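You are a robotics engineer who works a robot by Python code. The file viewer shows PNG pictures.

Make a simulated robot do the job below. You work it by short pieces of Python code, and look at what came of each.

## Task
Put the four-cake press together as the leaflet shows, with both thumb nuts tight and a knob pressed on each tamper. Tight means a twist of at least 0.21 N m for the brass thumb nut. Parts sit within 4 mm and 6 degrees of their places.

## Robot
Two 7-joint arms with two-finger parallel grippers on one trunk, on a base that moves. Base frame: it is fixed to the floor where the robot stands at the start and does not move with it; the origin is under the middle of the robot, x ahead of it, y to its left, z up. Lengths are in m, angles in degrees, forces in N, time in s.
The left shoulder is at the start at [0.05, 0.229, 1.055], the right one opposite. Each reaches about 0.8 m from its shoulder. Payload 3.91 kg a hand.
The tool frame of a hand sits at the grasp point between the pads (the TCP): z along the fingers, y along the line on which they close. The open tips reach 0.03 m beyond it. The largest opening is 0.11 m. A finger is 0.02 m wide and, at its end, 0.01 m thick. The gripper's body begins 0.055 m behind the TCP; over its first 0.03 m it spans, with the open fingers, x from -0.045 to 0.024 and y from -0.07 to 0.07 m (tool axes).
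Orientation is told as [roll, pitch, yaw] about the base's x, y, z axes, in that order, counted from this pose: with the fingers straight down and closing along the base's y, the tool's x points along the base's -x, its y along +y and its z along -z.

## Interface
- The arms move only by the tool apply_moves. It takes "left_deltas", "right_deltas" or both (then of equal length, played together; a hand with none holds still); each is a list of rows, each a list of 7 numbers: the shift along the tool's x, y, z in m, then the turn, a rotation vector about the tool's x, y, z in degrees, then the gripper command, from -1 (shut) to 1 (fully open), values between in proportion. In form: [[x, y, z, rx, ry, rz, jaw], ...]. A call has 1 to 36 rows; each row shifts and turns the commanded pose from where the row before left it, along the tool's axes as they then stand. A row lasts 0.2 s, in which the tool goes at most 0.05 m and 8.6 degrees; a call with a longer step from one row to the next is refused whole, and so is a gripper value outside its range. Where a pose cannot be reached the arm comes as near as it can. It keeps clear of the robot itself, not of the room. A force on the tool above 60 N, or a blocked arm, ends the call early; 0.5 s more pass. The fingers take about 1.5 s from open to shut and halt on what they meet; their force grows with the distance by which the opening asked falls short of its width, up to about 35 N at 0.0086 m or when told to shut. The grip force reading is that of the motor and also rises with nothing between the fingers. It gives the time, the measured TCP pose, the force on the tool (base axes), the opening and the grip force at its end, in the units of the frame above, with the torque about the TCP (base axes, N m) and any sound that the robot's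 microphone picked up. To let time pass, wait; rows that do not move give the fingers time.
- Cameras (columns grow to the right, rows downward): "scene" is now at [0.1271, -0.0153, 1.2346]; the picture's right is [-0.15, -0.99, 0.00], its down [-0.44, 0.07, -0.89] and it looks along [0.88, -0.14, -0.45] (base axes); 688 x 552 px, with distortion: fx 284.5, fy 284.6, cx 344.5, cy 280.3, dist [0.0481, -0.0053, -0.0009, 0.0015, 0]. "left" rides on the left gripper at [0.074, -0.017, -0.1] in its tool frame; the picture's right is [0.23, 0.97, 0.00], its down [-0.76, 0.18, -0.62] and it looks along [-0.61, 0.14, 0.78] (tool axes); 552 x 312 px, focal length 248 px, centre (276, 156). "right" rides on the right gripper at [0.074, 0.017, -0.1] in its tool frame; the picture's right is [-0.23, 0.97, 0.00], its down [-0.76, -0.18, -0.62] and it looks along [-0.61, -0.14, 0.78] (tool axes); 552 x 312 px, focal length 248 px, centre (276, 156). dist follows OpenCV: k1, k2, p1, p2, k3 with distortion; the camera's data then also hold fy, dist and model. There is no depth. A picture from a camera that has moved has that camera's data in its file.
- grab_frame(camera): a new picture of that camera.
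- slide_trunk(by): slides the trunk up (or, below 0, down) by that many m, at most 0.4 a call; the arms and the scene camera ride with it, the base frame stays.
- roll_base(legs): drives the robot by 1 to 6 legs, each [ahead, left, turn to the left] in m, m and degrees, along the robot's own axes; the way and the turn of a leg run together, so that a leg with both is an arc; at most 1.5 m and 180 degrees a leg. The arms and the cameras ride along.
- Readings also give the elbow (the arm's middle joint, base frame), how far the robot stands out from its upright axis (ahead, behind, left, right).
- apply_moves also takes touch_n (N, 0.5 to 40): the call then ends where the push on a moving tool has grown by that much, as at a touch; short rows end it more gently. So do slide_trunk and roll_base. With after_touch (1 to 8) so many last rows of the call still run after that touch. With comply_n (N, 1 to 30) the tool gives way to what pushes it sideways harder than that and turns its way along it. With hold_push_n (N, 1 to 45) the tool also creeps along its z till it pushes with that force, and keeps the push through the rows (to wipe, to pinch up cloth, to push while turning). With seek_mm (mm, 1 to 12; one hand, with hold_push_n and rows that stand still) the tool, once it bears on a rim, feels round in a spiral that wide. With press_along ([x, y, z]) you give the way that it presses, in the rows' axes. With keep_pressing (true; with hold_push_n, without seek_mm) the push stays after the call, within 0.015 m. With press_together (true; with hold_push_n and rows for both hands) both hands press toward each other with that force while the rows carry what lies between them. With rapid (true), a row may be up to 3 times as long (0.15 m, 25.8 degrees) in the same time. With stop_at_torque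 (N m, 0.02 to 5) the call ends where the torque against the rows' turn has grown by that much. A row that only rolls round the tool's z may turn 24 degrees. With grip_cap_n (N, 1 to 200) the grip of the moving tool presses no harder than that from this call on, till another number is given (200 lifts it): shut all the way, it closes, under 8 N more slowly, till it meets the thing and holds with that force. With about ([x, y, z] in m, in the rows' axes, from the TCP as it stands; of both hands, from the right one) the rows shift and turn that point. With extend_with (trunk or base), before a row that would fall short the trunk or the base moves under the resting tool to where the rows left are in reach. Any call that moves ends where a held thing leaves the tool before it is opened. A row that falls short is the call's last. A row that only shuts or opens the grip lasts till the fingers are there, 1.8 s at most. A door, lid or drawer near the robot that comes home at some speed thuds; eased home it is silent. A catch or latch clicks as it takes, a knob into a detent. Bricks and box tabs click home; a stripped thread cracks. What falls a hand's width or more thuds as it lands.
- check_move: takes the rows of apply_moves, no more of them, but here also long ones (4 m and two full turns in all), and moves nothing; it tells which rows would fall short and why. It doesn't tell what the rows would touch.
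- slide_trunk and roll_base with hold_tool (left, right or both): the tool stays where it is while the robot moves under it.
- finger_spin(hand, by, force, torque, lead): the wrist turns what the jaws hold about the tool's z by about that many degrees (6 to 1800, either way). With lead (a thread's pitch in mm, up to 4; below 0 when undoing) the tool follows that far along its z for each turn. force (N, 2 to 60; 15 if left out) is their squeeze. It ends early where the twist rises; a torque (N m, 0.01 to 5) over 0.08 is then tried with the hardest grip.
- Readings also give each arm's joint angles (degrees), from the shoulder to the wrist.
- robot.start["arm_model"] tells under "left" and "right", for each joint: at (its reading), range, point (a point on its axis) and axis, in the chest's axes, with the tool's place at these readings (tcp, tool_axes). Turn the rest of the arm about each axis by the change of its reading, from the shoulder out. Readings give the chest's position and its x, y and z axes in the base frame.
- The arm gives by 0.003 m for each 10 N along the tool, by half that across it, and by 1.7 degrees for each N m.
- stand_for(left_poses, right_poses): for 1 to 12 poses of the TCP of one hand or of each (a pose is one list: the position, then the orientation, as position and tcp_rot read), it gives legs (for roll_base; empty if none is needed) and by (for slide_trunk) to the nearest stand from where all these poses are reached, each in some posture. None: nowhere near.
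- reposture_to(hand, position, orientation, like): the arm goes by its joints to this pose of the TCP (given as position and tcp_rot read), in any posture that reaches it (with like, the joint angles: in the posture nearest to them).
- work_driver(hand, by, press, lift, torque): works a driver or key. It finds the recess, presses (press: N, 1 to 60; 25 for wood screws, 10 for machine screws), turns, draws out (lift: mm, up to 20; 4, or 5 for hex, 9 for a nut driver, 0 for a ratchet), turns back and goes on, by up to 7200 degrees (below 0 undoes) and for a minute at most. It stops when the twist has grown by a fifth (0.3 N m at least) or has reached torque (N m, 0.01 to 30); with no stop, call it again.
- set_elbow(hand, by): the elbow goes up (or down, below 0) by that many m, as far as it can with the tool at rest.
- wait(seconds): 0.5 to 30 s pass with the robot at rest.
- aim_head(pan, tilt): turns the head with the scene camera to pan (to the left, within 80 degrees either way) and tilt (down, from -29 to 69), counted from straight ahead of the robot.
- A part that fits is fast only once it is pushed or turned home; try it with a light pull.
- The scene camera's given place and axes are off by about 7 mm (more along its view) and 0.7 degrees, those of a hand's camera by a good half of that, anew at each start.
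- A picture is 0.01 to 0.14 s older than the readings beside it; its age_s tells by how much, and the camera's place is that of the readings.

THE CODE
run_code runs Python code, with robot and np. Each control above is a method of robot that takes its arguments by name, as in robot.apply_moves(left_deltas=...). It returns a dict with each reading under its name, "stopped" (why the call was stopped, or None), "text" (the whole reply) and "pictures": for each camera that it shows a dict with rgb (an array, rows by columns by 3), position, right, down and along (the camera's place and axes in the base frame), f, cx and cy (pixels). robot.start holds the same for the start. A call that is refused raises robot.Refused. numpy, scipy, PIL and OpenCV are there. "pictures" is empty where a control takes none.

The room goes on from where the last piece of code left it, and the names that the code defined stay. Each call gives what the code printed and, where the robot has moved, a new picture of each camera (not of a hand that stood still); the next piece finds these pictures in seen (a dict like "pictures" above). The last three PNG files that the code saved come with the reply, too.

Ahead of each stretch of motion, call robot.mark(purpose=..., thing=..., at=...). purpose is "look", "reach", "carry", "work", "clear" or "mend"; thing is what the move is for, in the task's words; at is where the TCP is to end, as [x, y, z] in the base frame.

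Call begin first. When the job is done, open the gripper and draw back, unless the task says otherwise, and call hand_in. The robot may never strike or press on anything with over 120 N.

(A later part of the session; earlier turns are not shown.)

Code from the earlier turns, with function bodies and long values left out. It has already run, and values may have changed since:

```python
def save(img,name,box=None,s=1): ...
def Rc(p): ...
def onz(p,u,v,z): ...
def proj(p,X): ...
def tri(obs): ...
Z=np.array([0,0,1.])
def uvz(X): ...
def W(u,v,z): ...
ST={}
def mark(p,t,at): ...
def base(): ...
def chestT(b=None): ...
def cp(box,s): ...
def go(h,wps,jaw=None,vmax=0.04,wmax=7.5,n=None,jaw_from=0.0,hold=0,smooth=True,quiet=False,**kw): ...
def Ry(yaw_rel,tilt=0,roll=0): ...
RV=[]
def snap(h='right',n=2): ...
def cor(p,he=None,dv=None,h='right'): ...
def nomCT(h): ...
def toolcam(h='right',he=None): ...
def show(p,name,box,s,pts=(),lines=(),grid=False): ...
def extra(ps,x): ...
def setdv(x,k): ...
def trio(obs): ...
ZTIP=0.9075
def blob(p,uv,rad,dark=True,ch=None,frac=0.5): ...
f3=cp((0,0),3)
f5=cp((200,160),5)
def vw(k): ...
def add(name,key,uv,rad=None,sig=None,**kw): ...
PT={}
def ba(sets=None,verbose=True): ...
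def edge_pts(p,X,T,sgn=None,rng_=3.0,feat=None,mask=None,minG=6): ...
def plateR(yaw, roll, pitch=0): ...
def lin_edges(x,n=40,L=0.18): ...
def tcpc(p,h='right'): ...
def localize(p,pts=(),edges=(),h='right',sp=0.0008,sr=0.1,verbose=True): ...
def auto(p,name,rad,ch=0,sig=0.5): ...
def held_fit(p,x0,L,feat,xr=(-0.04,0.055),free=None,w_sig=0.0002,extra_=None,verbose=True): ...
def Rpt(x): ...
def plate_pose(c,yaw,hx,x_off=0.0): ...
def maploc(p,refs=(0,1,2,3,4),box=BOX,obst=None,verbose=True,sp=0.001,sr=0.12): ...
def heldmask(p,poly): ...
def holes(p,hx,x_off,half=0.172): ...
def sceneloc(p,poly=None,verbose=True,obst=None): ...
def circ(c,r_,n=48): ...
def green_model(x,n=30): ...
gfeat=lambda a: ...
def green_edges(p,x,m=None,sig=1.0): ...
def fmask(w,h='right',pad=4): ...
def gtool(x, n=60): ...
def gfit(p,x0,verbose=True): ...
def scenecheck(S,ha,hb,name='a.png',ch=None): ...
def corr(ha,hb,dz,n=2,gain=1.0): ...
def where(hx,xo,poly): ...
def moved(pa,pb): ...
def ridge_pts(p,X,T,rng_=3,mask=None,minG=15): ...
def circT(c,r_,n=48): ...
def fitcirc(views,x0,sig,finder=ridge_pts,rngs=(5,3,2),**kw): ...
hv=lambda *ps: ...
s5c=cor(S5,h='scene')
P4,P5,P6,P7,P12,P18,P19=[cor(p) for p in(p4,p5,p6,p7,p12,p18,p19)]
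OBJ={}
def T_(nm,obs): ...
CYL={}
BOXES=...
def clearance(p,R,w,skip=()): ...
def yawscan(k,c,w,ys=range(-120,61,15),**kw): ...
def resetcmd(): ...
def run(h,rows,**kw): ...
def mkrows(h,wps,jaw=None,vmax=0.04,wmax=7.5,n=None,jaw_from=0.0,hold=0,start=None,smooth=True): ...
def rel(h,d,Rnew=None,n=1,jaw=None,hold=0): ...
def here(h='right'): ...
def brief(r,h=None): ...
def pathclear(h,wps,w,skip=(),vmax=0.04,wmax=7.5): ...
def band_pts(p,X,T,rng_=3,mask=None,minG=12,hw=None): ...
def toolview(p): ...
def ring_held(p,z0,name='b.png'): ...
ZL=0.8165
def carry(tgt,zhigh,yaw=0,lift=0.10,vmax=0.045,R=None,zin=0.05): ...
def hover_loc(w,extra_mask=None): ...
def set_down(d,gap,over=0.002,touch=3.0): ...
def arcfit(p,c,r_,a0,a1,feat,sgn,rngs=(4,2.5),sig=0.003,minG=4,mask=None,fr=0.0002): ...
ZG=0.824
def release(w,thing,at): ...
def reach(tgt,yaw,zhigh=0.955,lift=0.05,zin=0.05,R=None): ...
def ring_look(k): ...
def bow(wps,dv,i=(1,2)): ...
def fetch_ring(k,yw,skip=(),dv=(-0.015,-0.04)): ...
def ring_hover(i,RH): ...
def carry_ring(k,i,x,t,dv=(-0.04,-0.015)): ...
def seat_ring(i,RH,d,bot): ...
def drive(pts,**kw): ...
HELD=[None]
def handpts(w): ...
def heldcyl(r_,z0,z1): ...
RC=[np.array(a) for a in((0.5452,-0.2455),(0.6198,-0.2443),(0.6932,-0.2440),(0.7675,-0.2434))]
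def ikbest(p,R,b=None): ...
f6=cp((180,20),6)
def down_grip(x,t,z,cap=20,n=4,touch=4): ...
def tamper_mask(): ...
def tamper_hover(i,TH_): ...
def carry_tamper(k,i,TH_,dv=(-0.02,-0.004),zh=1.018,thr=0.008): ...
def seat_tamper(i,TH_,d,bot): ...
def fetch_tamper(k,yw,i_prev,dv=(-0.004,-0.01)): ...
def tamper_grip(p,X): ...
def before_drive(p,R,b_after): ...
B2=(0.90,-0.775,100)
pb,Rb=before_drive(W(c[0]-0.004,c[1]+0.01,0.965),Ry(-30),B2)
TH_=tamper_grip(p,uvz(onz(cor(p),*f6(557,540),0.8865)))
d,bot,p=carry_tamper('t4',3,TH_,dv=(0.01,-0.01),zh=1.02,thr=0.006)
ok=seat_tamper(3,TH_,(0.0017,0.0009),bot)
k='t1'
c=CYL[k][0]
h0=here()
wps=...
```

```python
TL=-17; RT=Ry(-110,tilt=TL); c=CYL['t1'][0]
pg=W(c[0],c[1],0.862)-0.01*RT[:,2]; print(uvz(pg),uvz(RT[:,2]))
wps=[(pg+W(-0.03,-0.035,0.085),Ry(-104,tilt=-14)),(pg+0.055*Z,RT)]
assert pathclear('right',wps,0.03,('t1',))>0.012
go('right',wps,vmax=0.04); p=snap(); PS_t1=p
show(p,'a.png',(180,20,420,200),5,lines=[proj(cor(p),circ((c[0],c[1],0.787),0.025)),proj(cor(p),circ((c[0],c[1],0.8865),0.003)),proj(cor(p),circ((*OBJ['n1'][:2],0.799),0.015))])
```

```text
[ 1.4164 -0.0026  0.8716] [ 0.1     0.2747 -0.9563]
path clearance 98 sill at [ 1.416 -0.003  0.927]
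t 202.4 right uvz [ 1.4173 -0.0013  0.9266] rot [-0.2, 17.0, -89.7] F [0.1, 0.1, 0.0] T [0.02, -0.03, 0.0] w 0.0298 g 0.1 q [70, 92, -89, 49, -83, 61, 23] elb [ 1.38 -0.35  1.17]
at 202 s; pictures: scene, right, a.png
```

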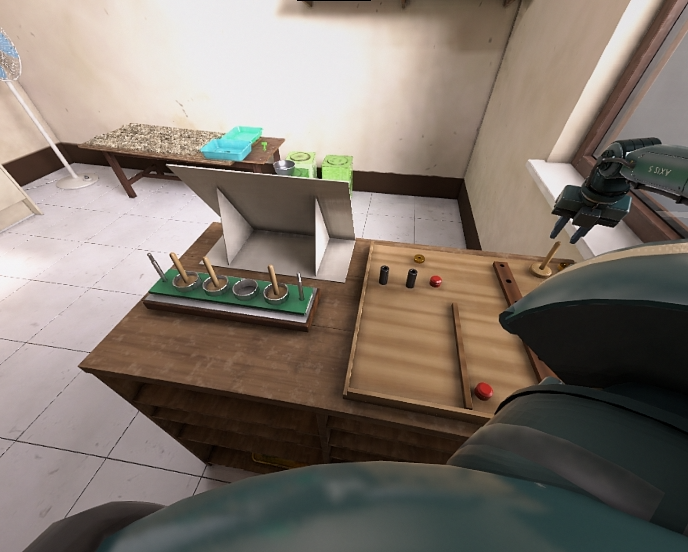

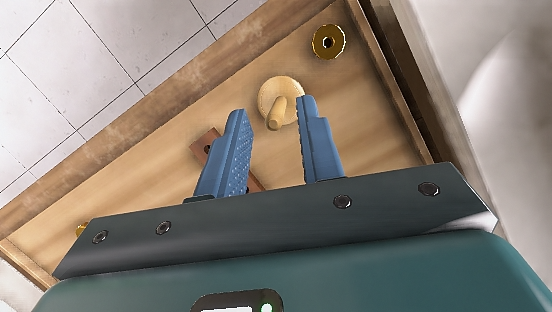

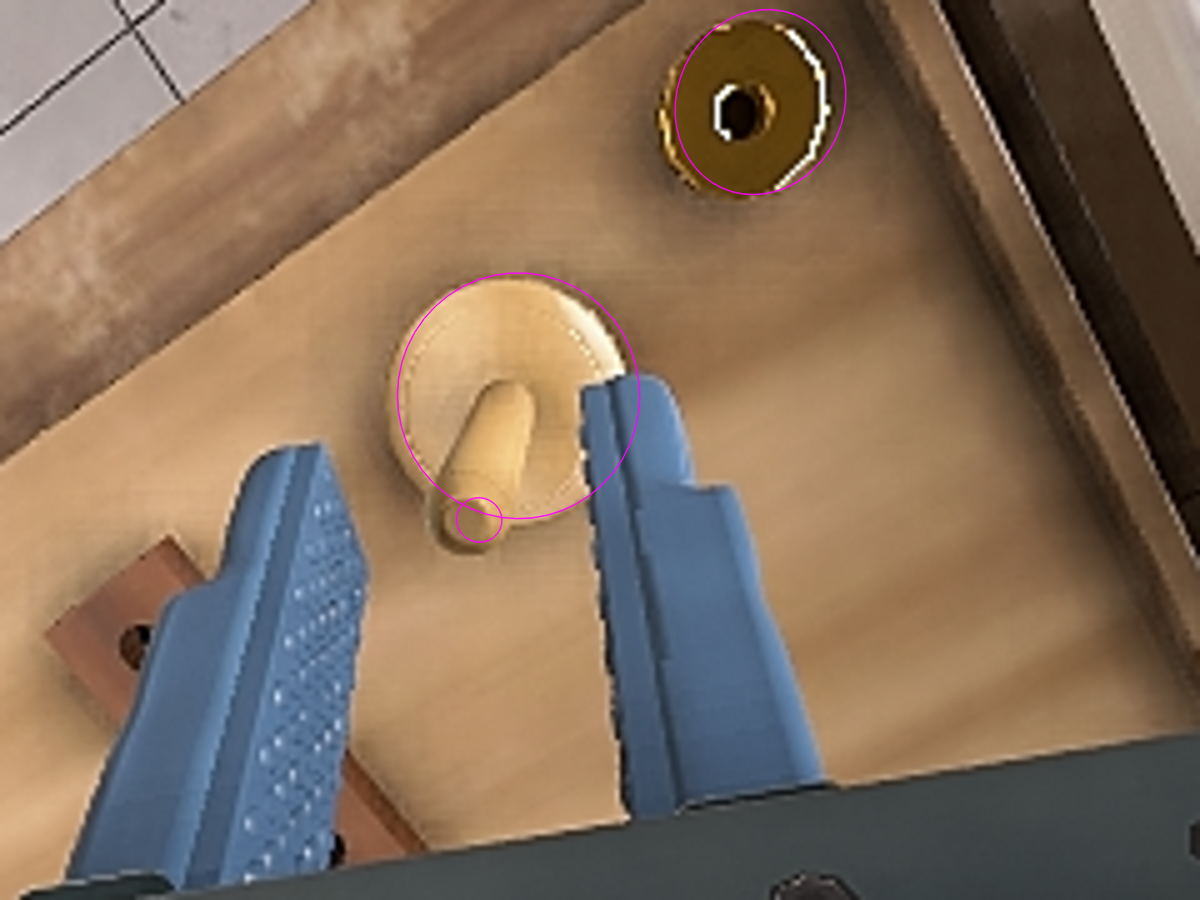

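```python
f5b=cp((180,20),5); X=uvz(onz(cor(p),*f5b(472,522),0.8865)); N1=uvz(onz(cor(p),*f5b(743,110),0.799)); t=uvz(tcpc(p)[0]); print(X,N1,t)
print('nut1 tri',uvz(tri([(cor(p),*f5b(743,110)),(P5,*f3(1592,202)),(s5c,*f5(887,143))])[0]))
print('rimR',uvz(onz(cor(p),*f5b(1020,200),0.812)),uvz(onz(cor(p),*f5b(965,200),0.787)),'sill',uvz(onz(cor(p),*f5b(1150,120),0.825)))
X2=X+uvz(pg)-np.r_[c[:2],0]; X2[2]=0
p=down_grip(X2,t,0.8716,cap=25,touch=None)
def toolview(p,R=None):
    tc=toolcam(); R=Ry(0) if R is None else R; q_=dict(tc); q_['position']=R@tc['position']; q_['right'],q_['down'],q_['along']=(R@Rc(tc)).T; q_['rgb']=p['rgb']; return q_
RP=Ry(0,tilt=TL); tv=toolview(p,RP); dz=0.787-(uvz(ST['right_position'])[2]+uvz(tcpc(p)[0])[2])/2
x,c_,n_=arcfit(tv,(-0.003,0,dz+0.014),0.006,120,240,lambda a:a[...,2],None,rngs=(4,2)); print(x*1000,c_,n_,dz)
show(p,'b.png',(200,40,360,200),6,lines=[proj(tv,circ((x[0],x[1],dz),0.025)),proj(tv,circ((x[0],x[1],dz+0.0995),0.003))])
```

```text
[1.4164 0.0004 0.8865] [1.4804 0.0234 0.799 ] [ 1.4176 -0.0023  0.9246]
nut1 tri [1.4819 0.0226 0.7975]
rimR [ 1.5115 -0.0142  0.812 ] [ 1.5095 -0.0131  0.787 ] sill [ 1.5296 -0.0117  0.825 ]
t 205.7 right uvz [ 1.4147 -0.0026  0.8731] rot [-0.3, 17.0, -89.7] F [0.0, 0.2, -0.7] T [0.03, 0.0, 0.04] w 0.011 g 22.9 q [63, 88, -94, 45, -74, 52, 21] elb [ 1.37 -0.34  1.16]
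[-3.6775  0.4083  6.0953] 10.0 27 -0.0858164428691025
at 206 s; pictures: scene, right, b.png
```

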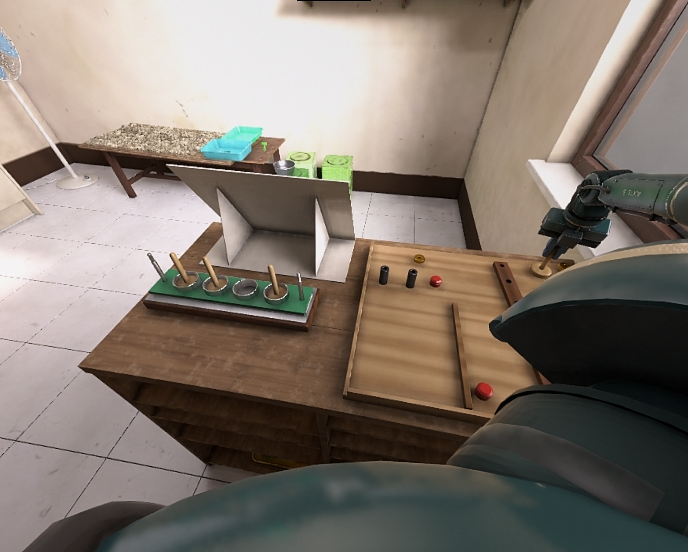

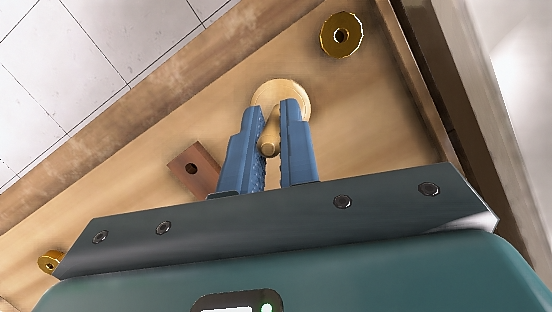

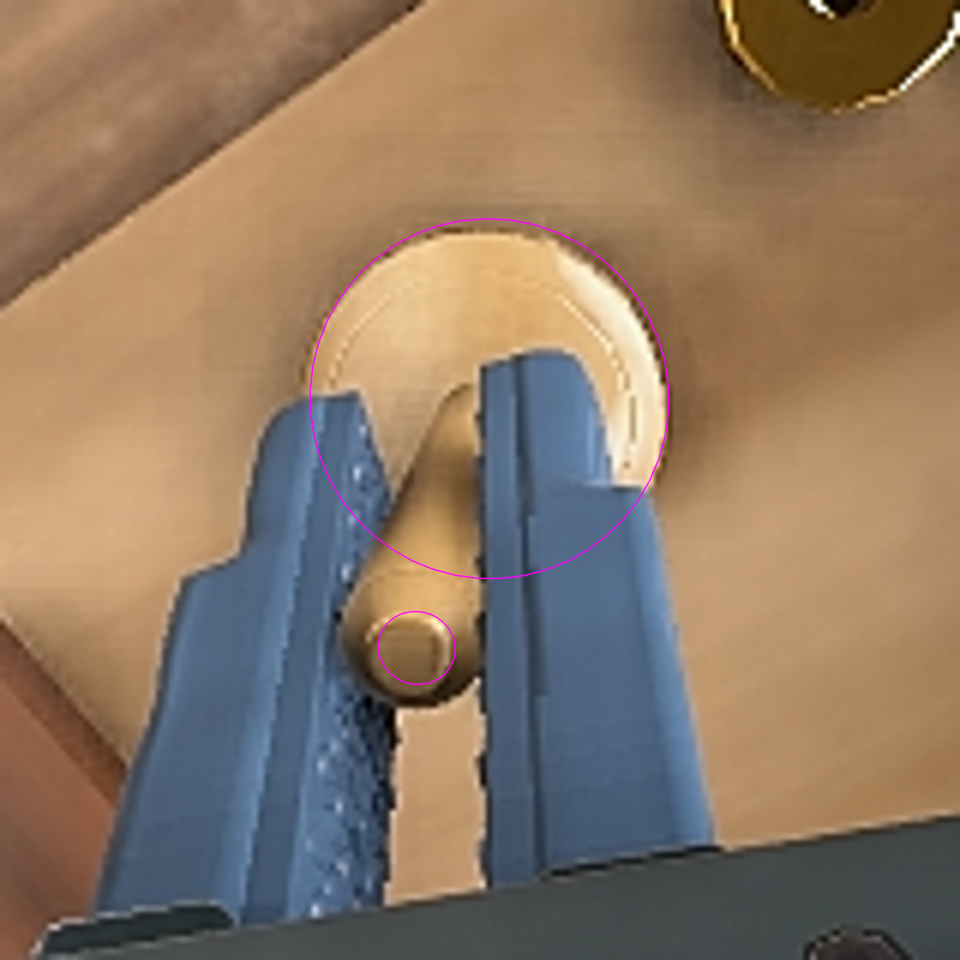

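```python
TH_=np.array([-0.0027,-0.0002,-0.0858]); CYL.pop('t1'); i=2
tl_=RP.T@W(*TH_)   # disc bottom in the tool frame
a=np.linspace(0,2*np.pi,32); HELD[0]=np.array([RP.T@(W(*TH_)+W(0.025*np.cos(t_),0.025*np.sin(t_),z_)) for t_ in a for z_ in(0,0.012)])
tg=RC[i]-TH_[:2]; h0=here(); mark('carry','tamper',W(*tg,0.9023))
Rt=lambda y:Ry(y,tilt=TL)
wps=[(W(h0[0]-0.004,h0[1]-0.008,0.92),Rt(-109)),(W(1.28,-0.14,0.985),Rt(-85)),(W(1.0,-0.25,1.022),Rt(-35)),(W(0.76,-0.247,1.028),Rt(-4)),(W(tg[0]+0.004,tg[1],0.995),RP),(W(*tg,0.9305),RP)]
assert pathclear('right',wps,0.012,('h2',))>0.009
go('right',wps,vmax=0.045); HELD[0]=None
TM=[(240,68),(322,68),(322,110),(330,190),(215,200),(236,110)]
p=hover_loc(0.012,TM); t,R=tcpc(p); bot=uvz(t+R@tl_); d=RC[i]-bot[:2]; print('to go',d*1000,(bot[2]-0.8385)*1000)
pc=cor(p); tv=toolview(p,RP)
save(np.hstack([show(p,None,(225,55,335,155),8,lines=[proj(pc,circ((*RC[i],0.8385),0.0282)),proj(pc,circ((*RC[i],0.8385),0.026)),proj(tv,circ(TH_,0.025))]),show(p,None,(225,55,335,155),8)]),'a.png')
```

```text
path clearance 20 T3 at [ 0.732 -0.246  1.022]
t 210.6 right uvz [ 0.6976 -0.2437  0.9284] rot [-0.2, 16.8, 20.2] F [0.1, -0.4, -0.3] T [-0.02, -0.03, -0.03] w 0.011 g 22.4 q [74, 25, -75, 66, -104, 75, -6] elb [ 1.05 -0.3   1.11]
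maploc n 131 rms mm 0.11 dv [0.75 0.44 0.21] [0.02 0.01 0.  ] sd [0.35 0.28 0.41] tcp [ 0.6972 -0.2434  0.9271]
to go [-1.4584 -0.0736] 2.810126314598871
at 211 s; pictures: scene, right, a.png
```

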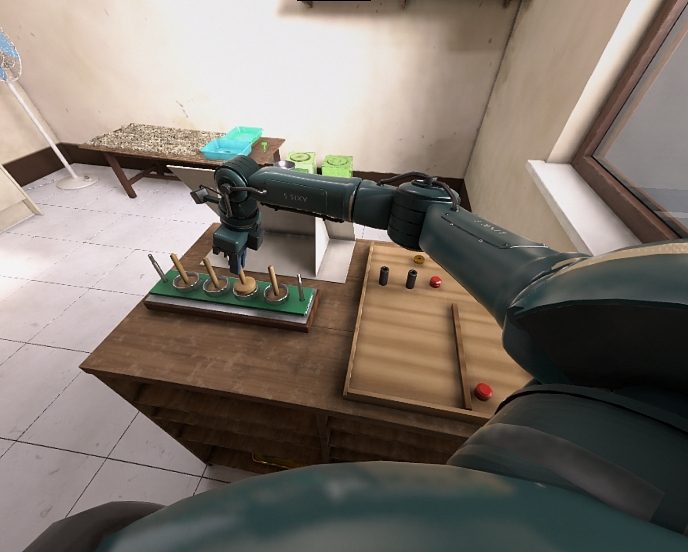

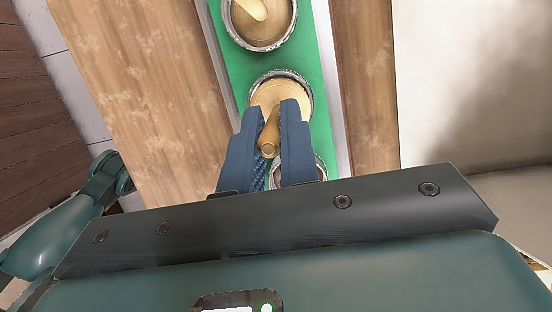

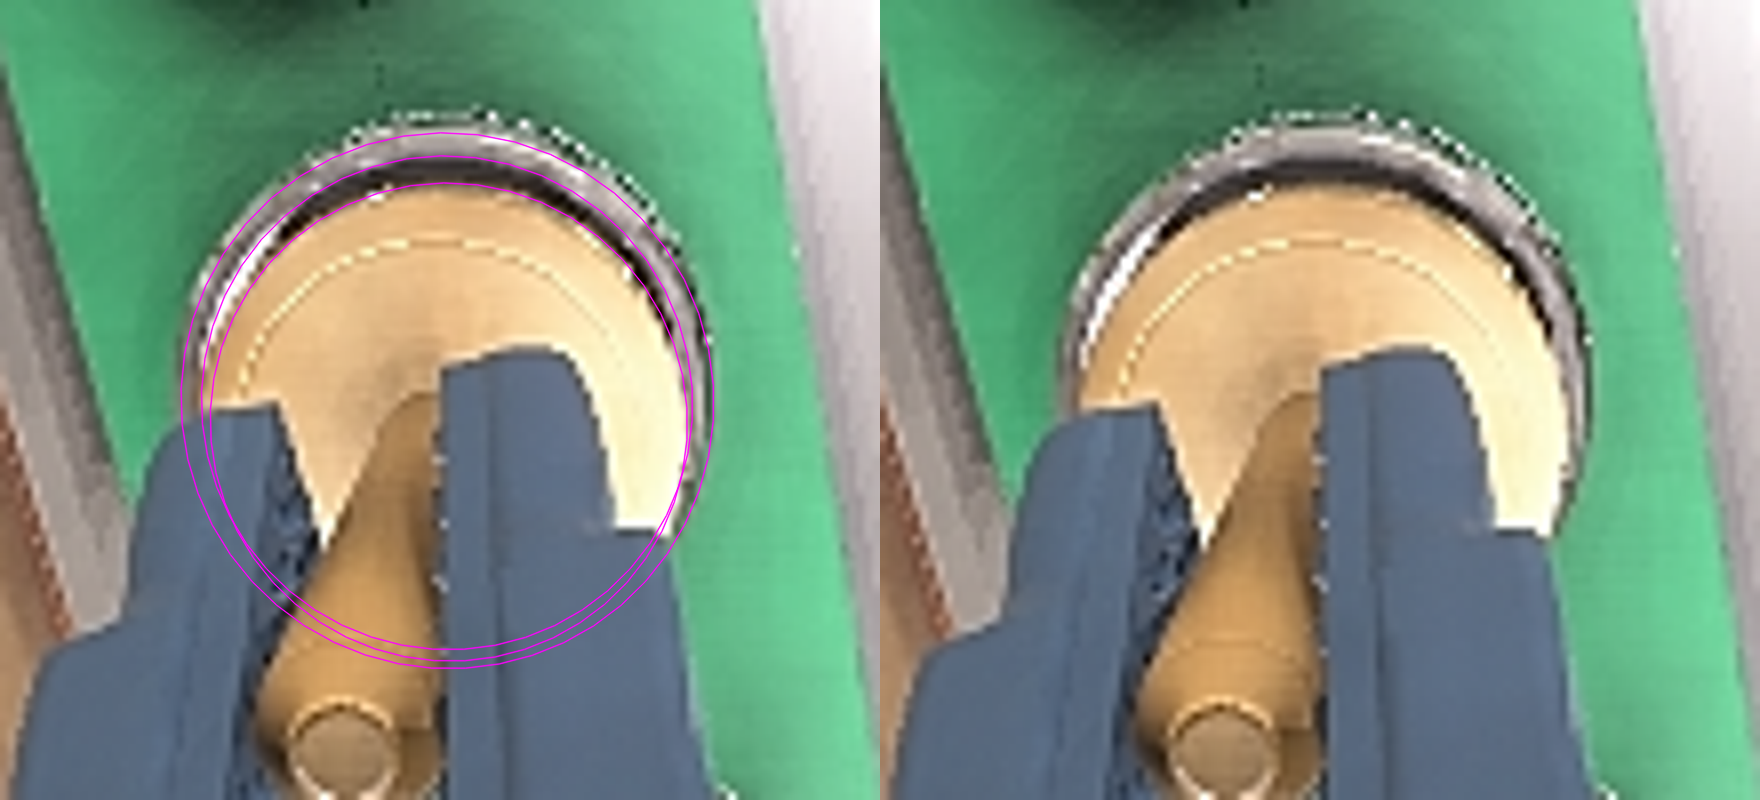

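```python
gap=bot[2]-ZL
rows=rel('right',(-0.0015,0,-0.0008),n=1)+rel('right',(0,0,-0.008),n=3)+rel('right',(0,0,-(gap-0.013)),n=3)+rel('right',(0,0,-0.007),n=3)
r=run('right',rows,touch_n=3.0); brief(r,'right')
p=hover_loc(0.012,TM); t,R=tcpc(p); zb=uvz(t+R@tl_)[2]; print('bottom z',zb); show(p,'b.png',(200,0,360,180),5)
assert zb<ZL+0.002
release(0.036,'tamper',W(*RC[2],0.96)); CYL['T2']=[(*RC[2],0.006,0.917)]
OBJ['s0'][:2]=[1.0075,-0.115]; OBJ['s1'][:2]=[1.0777,-0.1146]
for k in('s0','s1'): CYL[k]=[(*OBJ[k][:2],0.011,0.837)]
yawscan('s0',(*OBJ['s0'][:2],0.841),0.036,ys=range(-75,31,15))
c=OBJ['s0']; h0=here(); mark('reach','spacer',W(c[0],c[1],0.841))
wps=[(W(h0[0]+0.008,h0[1],0.958),RP),(W(0.79,-0.245,0.972),Ry(0,tilt=-8)),(W(0.99,-0.2,0.945),Ry(0)),(W(c[0],c[1]-0.004,0.90),Ry(0)),(W(c[0],c[1],0.877),Ry(0))]
assert pathclear('right',wps,0.036,('s0','T2'))>0.012
go('right',wps,vmax=0.045); p=snap()
show(p,'a.png',(200,40,360,180),6,lines=[proj(cor(p),circ((c[0],c[1],0.836),0.0105)),proj(cor(p),circ((c[0],c[1],0.787),0.0105)),proj(cor(p),circ((c[0],c[1],0.836),0.0055))])
```

```text
t 213.4 right uvz [ 0.6927 -0.2423  0.903 ] rot [-0.2, 16.8, 20.1] F [0.7, -0.6, -0.6] T [-0.05, 0.01, 0.05] w 0.011 g 23.2 q [73, 24, -76, 63, -105, 72, -8] elb [ 1.04 -0.3   1.1 ]
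  > stopped in row 10 (right hand): the force on the tool changed by as much as was asked; the commanded pose now lies on the row's line, as far along as the tool got
maploc n 126 rms mm 0.12 dv [-0.   -0.21  0.65] [ 0.03  0.04 -0.04] sd [0.34 0.25 0.43] tcp [ 0.694  -0.2429  0.9025]
bottom z 0.8167332452736024
s0 -75:11rimL -60:12rimL -45:6leaflet -30:0leaflet -15:0leaflet 0:14leaflet 15:24rimL 30:17leaflet
path clearance 0 leaflet at [ 1.007 -0.122  0.905]
Traceback (most recent call last):
  File "code86", line 13, in <module>
    assert pathclear('right',wps,0.036,('s0','T2'))>0.012
           ^^^^^^^^^^^^^^^^^^^^^^^^^^^^^^^^^^^^^^^^^^^^^^
AssertionError
at 214 s; pictures: scene, right, b.png
```

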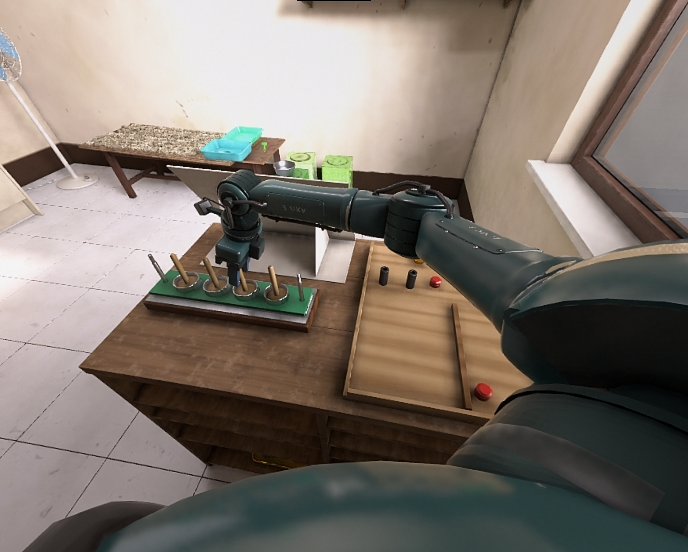

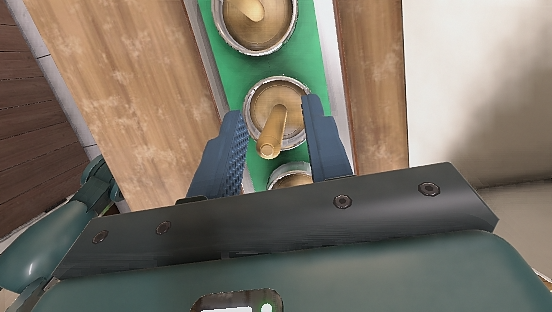

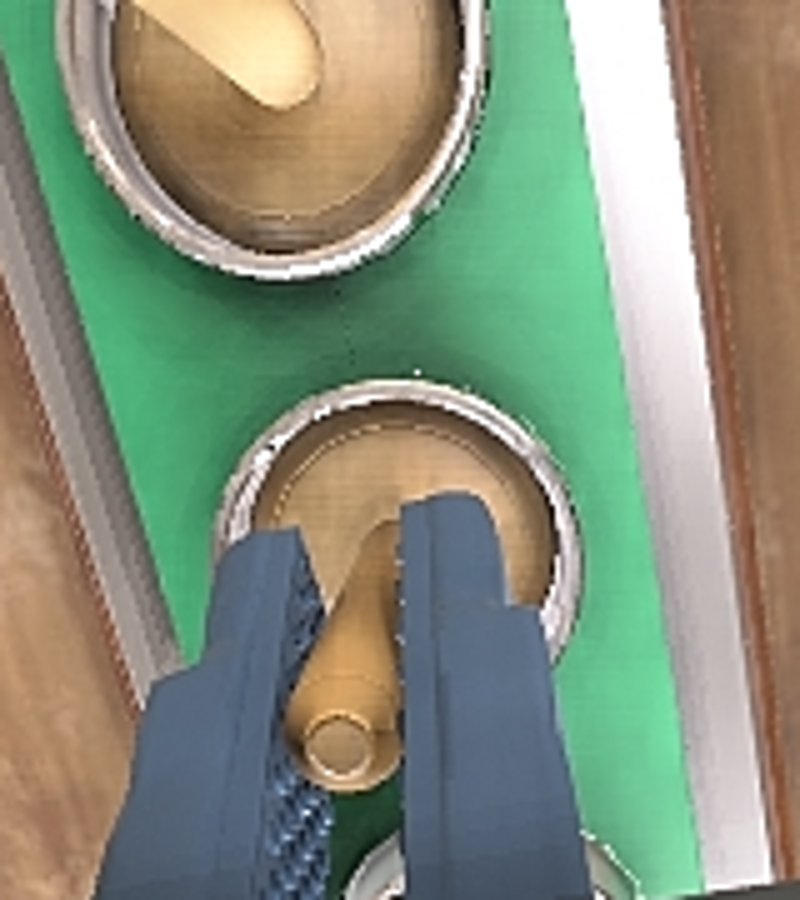

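```python
for z in(0.841,0.88,0.92): yawscan('s0',(*OBJ['s0'][:2],z),0.036,ys=range(-105,91,15))
for z in(0.841,0.88,0.92): yawscan('s1',(*OBJ['s1'][:2],z),0.036,ys=range(-105,91,15))
```

```text
s0 -105:11rimL -90:13rimL -75:11rimL -60:12rimL -45:6leaflet -30:0leaflet -15:0leaflet 0:14leaflet 15:24rimL 30:17leaflet 45:14rimL 60:12rimL 75:11rimL 90:13rimL
s0 -105:19leaflet -90:17leaflet -75:9leaflet -60:21leaflet -45:8leaflet -30:0leaflet -15:0leaflet 0:0leaflet 15:15leaflet 30:17leaflet 45:9leaflet 60:16leaflet 75:19leaflet 90:17leaflet
s0 -105:20leaflet -90:17leaflet -75:10leaflet -60:21leaflet -45:22leaflet -30:0leaflet -15:0leaflet 0:0leaflet 15:0leaflet 30:16leaflet 45:10leaflet 60:16leaflet 75:20leaflet 90:17leaflet
s1 -105:23k0 -90:22k0 -75:23s0 -60:22k0 -45:23k0 -30:26k0 -15:32k0 0:39k0 15:44k0 30:40s0 45:31s0 60:25s0 75:23k0 90:22k0
s1 -105:32s0 -90:33s0 -75:32s0 -60:32s0 -45:36s0 -30:42s0 -15:48s0 0:47leaflet 15:45leaflet 30:42s0 45:36s0 60:33s0 75:32s0 90:33s0
s1 -105:60s0 -90:61s0 -75:60s0 -60:61s0 -45:62s0 -30:60leaflet -15:50leaflet 0:47leaflet 15:40leaflet 30:53leaflet 45:63s0 60:61s0 75:60s0 90:61s0
at 214 s; pictures: none, as the robot has not moved
```

```python
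c=OBJ['s0']; h0=here(); mark('reach','spacer',W(c[0],c[1],0.841)); YS=31
wps=[(W(h0[0]+0.008,h0[1],0.958),RP),(W(0.79,-0.245,0.972),Ry(4,tilt=-8)),(W(0.985,-0.2,0.945),Ry(26)),(W(c[0],c[1]-0.006,0.90),Ry(YS)),(W(c[0],c[1],0.877),Ry(YS))]
assert pathclear('right',wps,0.036,('s0','T2'))>0.012
go('right',wps,vmax=0.045); p=snap()
def spacer_show(p,c): show(p,'a.png',(200,40,360,180),6,lines=[proj(cor(p),circ((c[0],c[1],0.836),0.0105)),proj(cor(p),circ((c[0],c[1],0.787),0.0105)),proj(cor(p),circ((c[0],c[1],0.836),0.0055))])
spacer_show(p,c)
```

```text
path clearance 16 leaflet at [ 1.005 -0.138  0.917]
t 216.7 right uvz [ 1.0097 -0.1136  0.8762] rot [0.0, 0.0, 51.6] F [0.3, 0.1, 0.3] T [-0.02, 0.01, 0.01] w 0.0357 g 0.0 q [66, 64, -76, 79, -99, 80, -61] elb [ 1.25 -0.28  1.12]
at 217 s; pictures: scene, right, a.png
```

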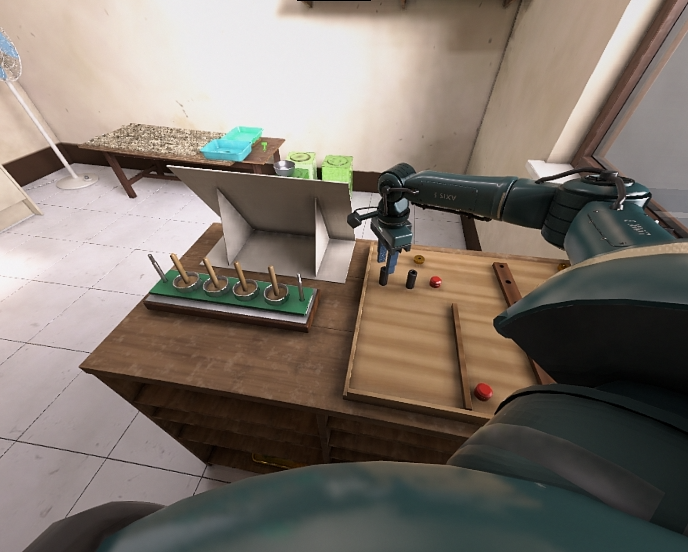

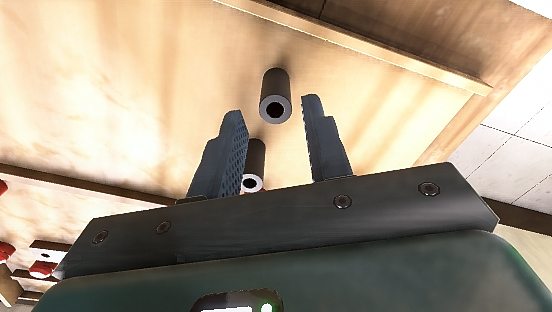

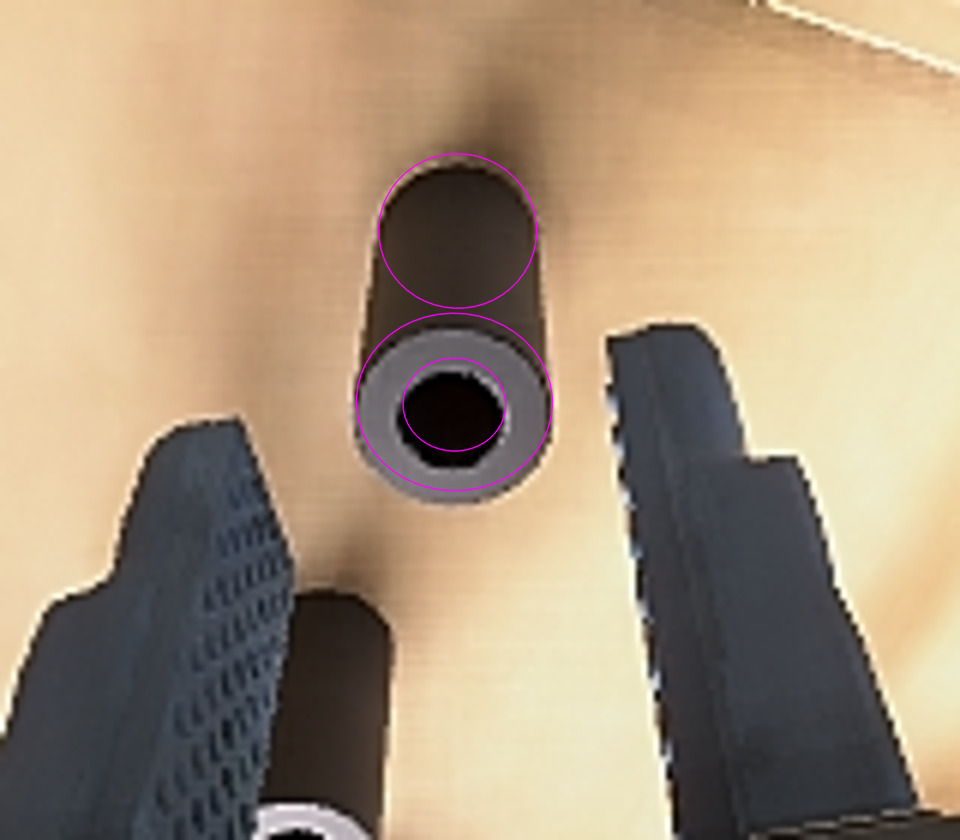

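```python
lum=lambda a:a.mean(2)
def spacer_find(p,c):
    pc=cor(p); uv=proj(pc,W(c[0],c[1],0.836))[0]; b=blob(p,blob(p,uv,13.5),13); return uvz(onz(pc,*b,0.836))
def spacer_grip(p,c):
    X=spacer_find(p,c); t=uvz(tcpc(p)[0]); print('spacer',X,'shift',(X-t)[:2]*1000)
    p=down_grip(X,t,0.841,cap=25,touch=None); assert 0.018<ST['right_grip_width']<0.024
    zt=(uvz(ST['right_position'])[2]+uvz(tcpc(p)[0])[2])/2; tv=toolview(p)
    x,c_,n_=arcfit(tv,(0,0,0.787-zt),0.0105,110,250,lum,None,rngs=(5,2)); print('bottom',x*1000,c_,n_,zt)
    uv=proj(tv,W(x[0],0,0.836-zt))[0]; top=uvz(onz(tv,*blob(p,blob(p,uv,15),15),0.836-zt)); print('top',top*1000)
    show(p,'b.png',(200,40,360,190),5,lines=[proj(tv,circ((x[0],x[1],0.787-zt),x[2])),proj(tv,circ(top,0.006))]); return np.array([x[0],x[1],0.787-zt]),top
SH,top=spacer_grip(p,OBJ['s0'])
SM=[(250,70),(300,70),(305,110),(335,190),(210,200),(232,110)]
def post_hover(nm,SH,w,name='a.png'):
    p=hover_loc(w,SM); t,R=tcpc(p); bot=uvz(t+R@np.array([-SH[0],SH[1],-SH[2]])); d=PT[nm][:2]-bot[:2]; print('to go mm',(d*1000).round(2),'above tip',round((bot[2]-PT[nm][2])*1000,1))
    pc=cor(p); tv=toolview(p); c=PT[nm]
    save(np.hstack([show(p,None,(235,20,315,130),8,lines=[proj(pc,circ((c[0],c[1],ZG),0.005)),proj(pc,circ((c[0],c[1],0.88),0.005)),proj(tv,circ(SH,0.0105))]),show(p,None,(235,20,315,130),8)]),name); return d,bot,p
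CYL.pop('s0'); HELD[0]=heldcyl(0.0105,-SH[2],0.02); tg=PT['tipB'][:2]-SH[:2]; h0=here(); zh=ZTIP+0.005-SH[2]
mark('carry','spacer',W(*tg,ZG-SH[2]))
wps=[(W(h0[0],h0[1]-0.004,0.885),Ry(YS)),(W(0.985,-0.2,0.96),Ry(24)),(W(0.87,-0.24,zh+0.022),Ry(3)),(W(*tg,zh),Ry(0))]
assert pathclear('right',wps,0.021,('B',))>0.012
go('right',wps,vmax=0.04); HELD[0]=None; d,bot,p=post_hover('tipB',SH,0.021)
```

```text
spacer [ 1.0093 -0.1149  0.836 ] shift [0.0738 0.7598]
t 219.7 right uvz [ 1.009  -0.1151  0.842 ] rot [0.0, 0.1, 51.3] F [0.0, 0.0, 0.0] T [0.01, 0.02, 0.0] w 0.0204 g 20.6 q [63, 62, -77, 76, -100, 76, -62] elb [ 1.25 -0.28  1.11]
bottom [-0.1181 -0.0116 10.7343] 1.8 36 0.8417699163327108
top [-0.1506 -0.3185 -5.7699]
path clearance 18 leaflet at [ 1.007 -0.132  0.908]
t 222.1 right uvz [ 0.8266 -0.2443  0.9651] rot [-0.1, -0.3, 20.5] F [0.1, -0.2, -0.6] T [0.0, 0.0, -0.02] w 0.0204 g 20.6 q [78, 40, -75, 86, -100, 96, -1] elb [ 1.13 -0.27  1.13]
maploc n 145 rms mm 0.18 dv [0.26 0.2  1.98] [ 0.07 -0.03 -0.02] sd [0.34 0.4  0.42] tcp [ 0.8266 -0.2442  0.967 ]
to go mm [2.31 0.67] above tip 4.8
at 222 s; pictures: scene, right, b.png, a.png
```

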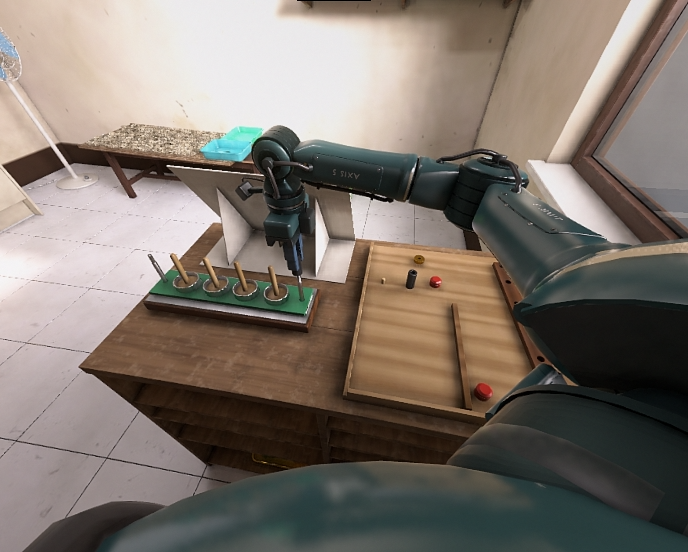

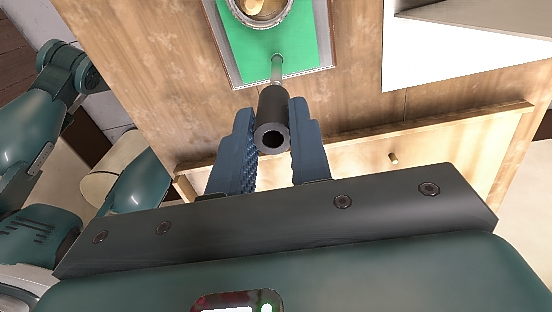

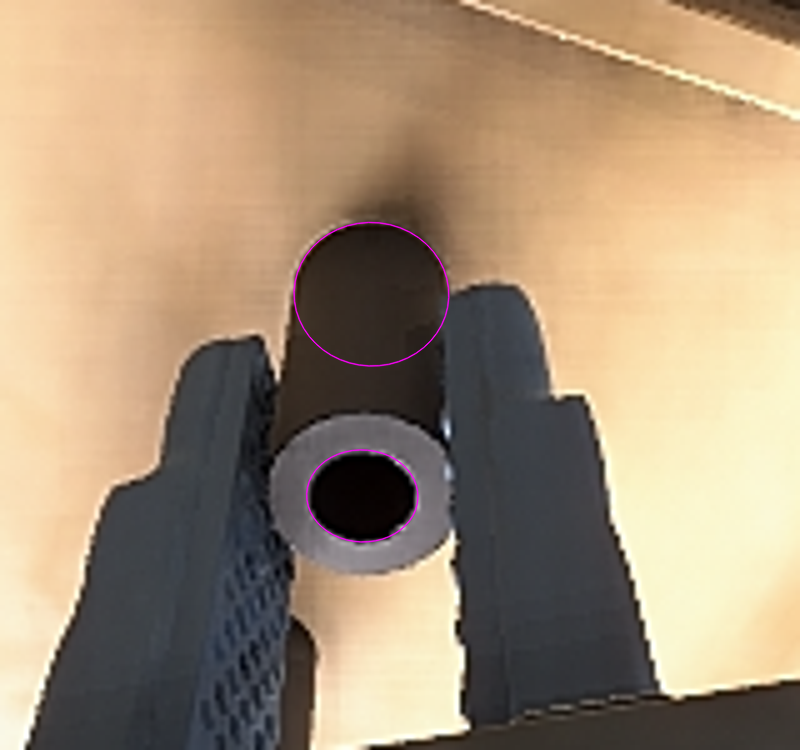

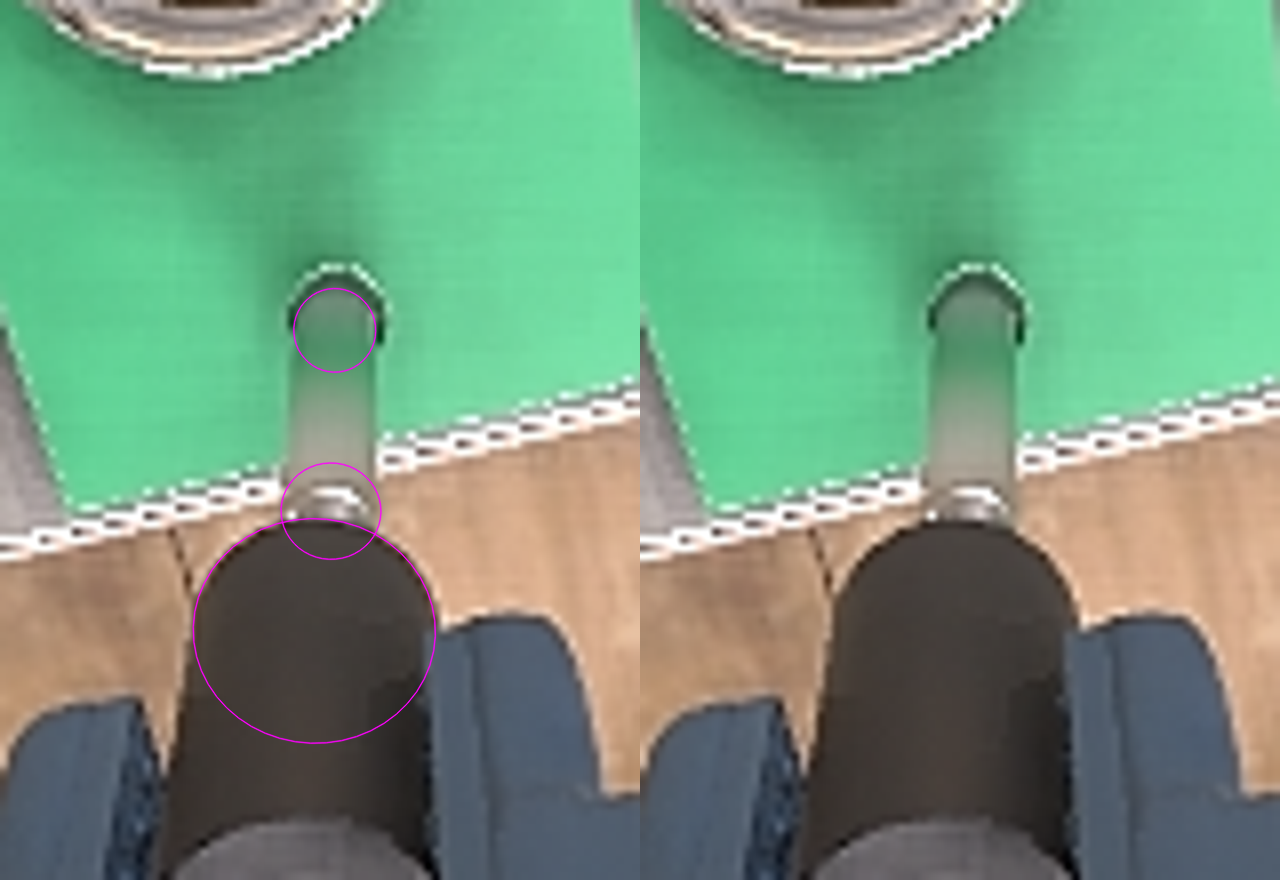

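```python
def seat_spacer(nm,SH,d,bot):
    gap=bot[2]-ZG
    rows=rel('right',(d[0],d[1],-0.002),n=1)+rel('right',(0,0,-0.008),n=2)+rel('right',(0,0,-(gap-0.015)),n=15)+rel('right',(0,0,-0.008),n=3)
    r=run('right',rows,touch_n=4.0); brief(r,'right')
    p=hover_loc(0.021,SM); zb=uvz(tcpc(p)[0])[2]+SH[2]; print('bottom z',zb); show(p,'b.png',(200,20,360,190),5)
    if zb<ZG+0.0022:
        release(0.036,'spacer',W(*PT[nm][:2],0.95)); return True
    return False
ok=seat_spacer('tipB',SH,(0.0019,0.0006),bot); print(ok)
if ok:
    CYL['peg0']=[(*OBJ['s0'][:2],0.005,0.805)]
    c=OBJ['s1']; h0=here(); mark('reach','spacer',W(c[0],c[1],0.841))
    wps=[(W(h0[0]+0.002,h0[1],0.93),Ry(0)),(W(0.90,-0.24,0.952),Ry(0)),(W(1.05,-0.17,0.93),Ry(0)),(W(c[0],c[1]-0.003,0.897),Ry(0)),(W(c[0],c[1],0.877),Ry(0))]
    assert pathclear('right',wps,0.036,('s1','B'))>0.012
    go('right',wps,vmax=0.045); p=snap(); spacer_show(p,c)
```

```text
t 224.2 right uvz [ 0.8298 -0.2443  0.9407] rot [-0.1, -0.1, 20.7] F [-1.0, -0.2, 1.0] T [-0.02, 0.03, 0.01] w 0.0204 g 20.6 q [75, 41, -76, 86, -101, 93, -2] elb [ 1.13 -0.27  1.12]
  > stopped in row 8 (right hand): the force on the tool changed by as much as was asked; the commanded pose now lies on the row's line, as far along as the tool got
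maploc n 150 rms mm 0.27 dv [ 0.3  -0.1   1.19] [0.02 0.04 0.06] sd [0.31 0.33 0.38] tcp [ 0.8295 -0.2433  0.9414]
bottom z 0.8866725069958321
False
at 224 s; pictures: scene, right, b.png
```

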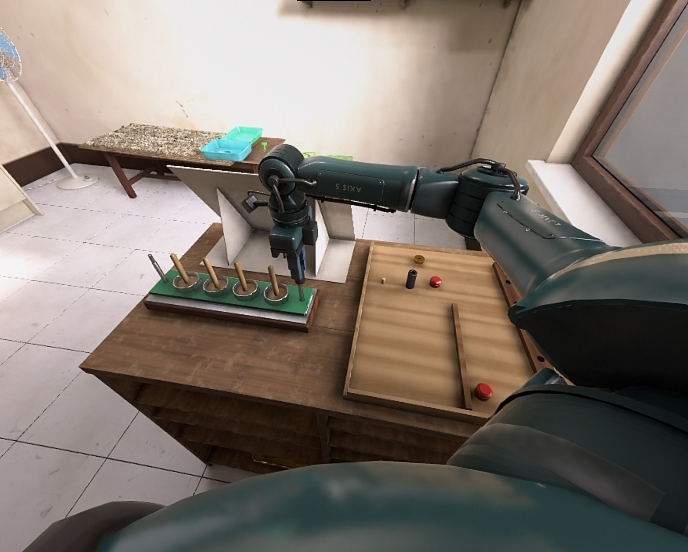

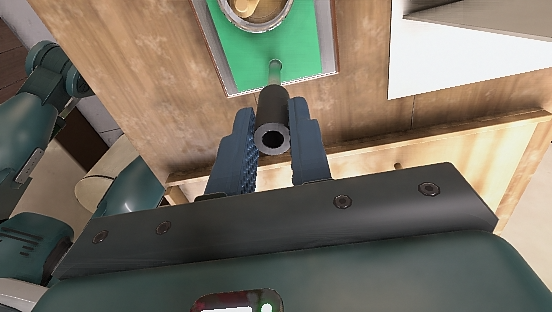

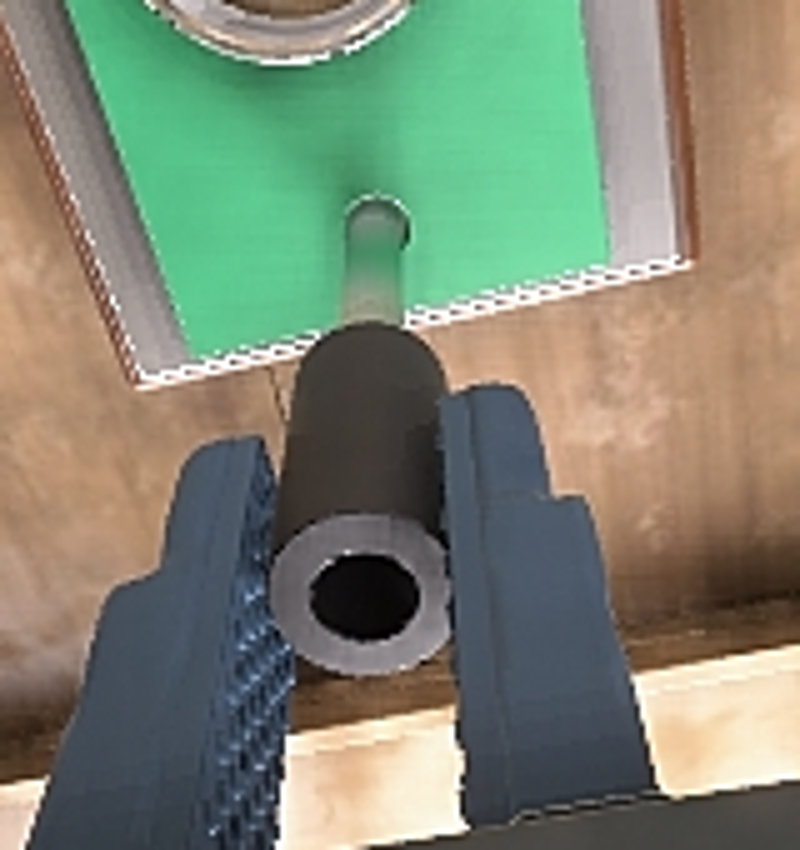

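```python
p=RV[-1]; t,R=tcpc(p); bot=uvz(t+R@np.array([-SH[0],SH[1],-SH[2]])); print(bot, PT['tipB'])
pc=cor(p); print('foot',arcfit(pc,(*PT['tipB'][:2],ZG),0.0058,110,250,lum,None,rngs=(2,1.5)))
def finish_spacer(nm,SH,d,bot):
    gap=bot[2]-ZG
    rows=rel('right',(d[0],d[1],0.0004),n=1)+rel('right',(0,0,-0.005),n=2)+rel('right',(0,0,-(gap-0.01)),n=11)+rel('right',(0,0,-0.008),n=3)
    r=run('right',rows,touch_n=4.0); brief(r,'right')
    p=hover_loc(0.021,SM); zb=uvz(tcpc(p)[0])[2]+SH[2]; print('bottom z',zb); show(p,'b.png',(200,20,360,190),5)
    if zb<ZG+0.0022:
        release(0.036,'spacer',W(*PT[nm][:2],0.95)); return True
    return False
ok=finish_spacer('tipB',SH,(-0.0012,-0.0003),bot); print(ok)
if ok:
    CYL['peg0']=[(*OBJ['s0'][:2],0.005,0.805)]
    c=OBJ['s1']; h0=here(); mark('reach','spacer',W(c[0],c[1],0.841))
    wps=[(W(h0[0]+0.002,h0[1],0.93),Ry(0)),(W(0.90,-0.24,0.952),Ry(0)),(W(1.05,-0.17,0.93),Ry(0)),(W(c[0],c[1]-0.003,0.897),Ry(0)),(W(c[0],c[1],0.877),Ry(0))]
    assert pathclear('right',wps,0.036,('s1','B'))>0.012
    go('right',wps,vmax=0.045); p=snap(); spacer_show(p,c)
```

```text
[ 0.8296 -0.2434  0.8867] [ 0.8289 -0.2436  0.9074]
foot (array([ 0.8281, -0.2429,  0.0058]), np.float64(9.2), 35)
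t 228.3 right uvz [ 0.8294 -0.2434  0.8798] rot [-0.1, -0.2, 20.7] F [-1.6, -0.1, 0.6] T [0.0, 0.01, -0.02] w 0.0203 g 20.4 q [70, 39, -78, 83, -105, 87, -3] elb [ 1.13 -0.27  1.1 ]
  > stopped in row 17 (right hand): the force on the tool changed by as much as was asked; the commanded pose now lies on the row's line, as far along as the tool got
maploc n 137 rms mm 0.19 dv [ 0.48 -0.36  0.5 ] [ 0.06 -0.01 -0.05] sd [0.25 0.26 0.31] tcp [ 0.8286 -0.2436  0.8801]
bottom z 0.8253039082563108
True
path clearance 34 h3 at [ 0.83  -0.244  0.891]
t 231.3 right uvz [ 1.0781 -0.1156  0.8763] rot [0.0, 0.1, 20.4] F [-0.7, 0.7, -0.8] T [0.02, 0.01, 0.03] w 0.0364 g 0.1 q [61, 74, -74, 84, -97, 78, -35] elb [ 1.31 -0.29  1.13]
at 231 s; pictures: scene, right, b.png, a.png
```

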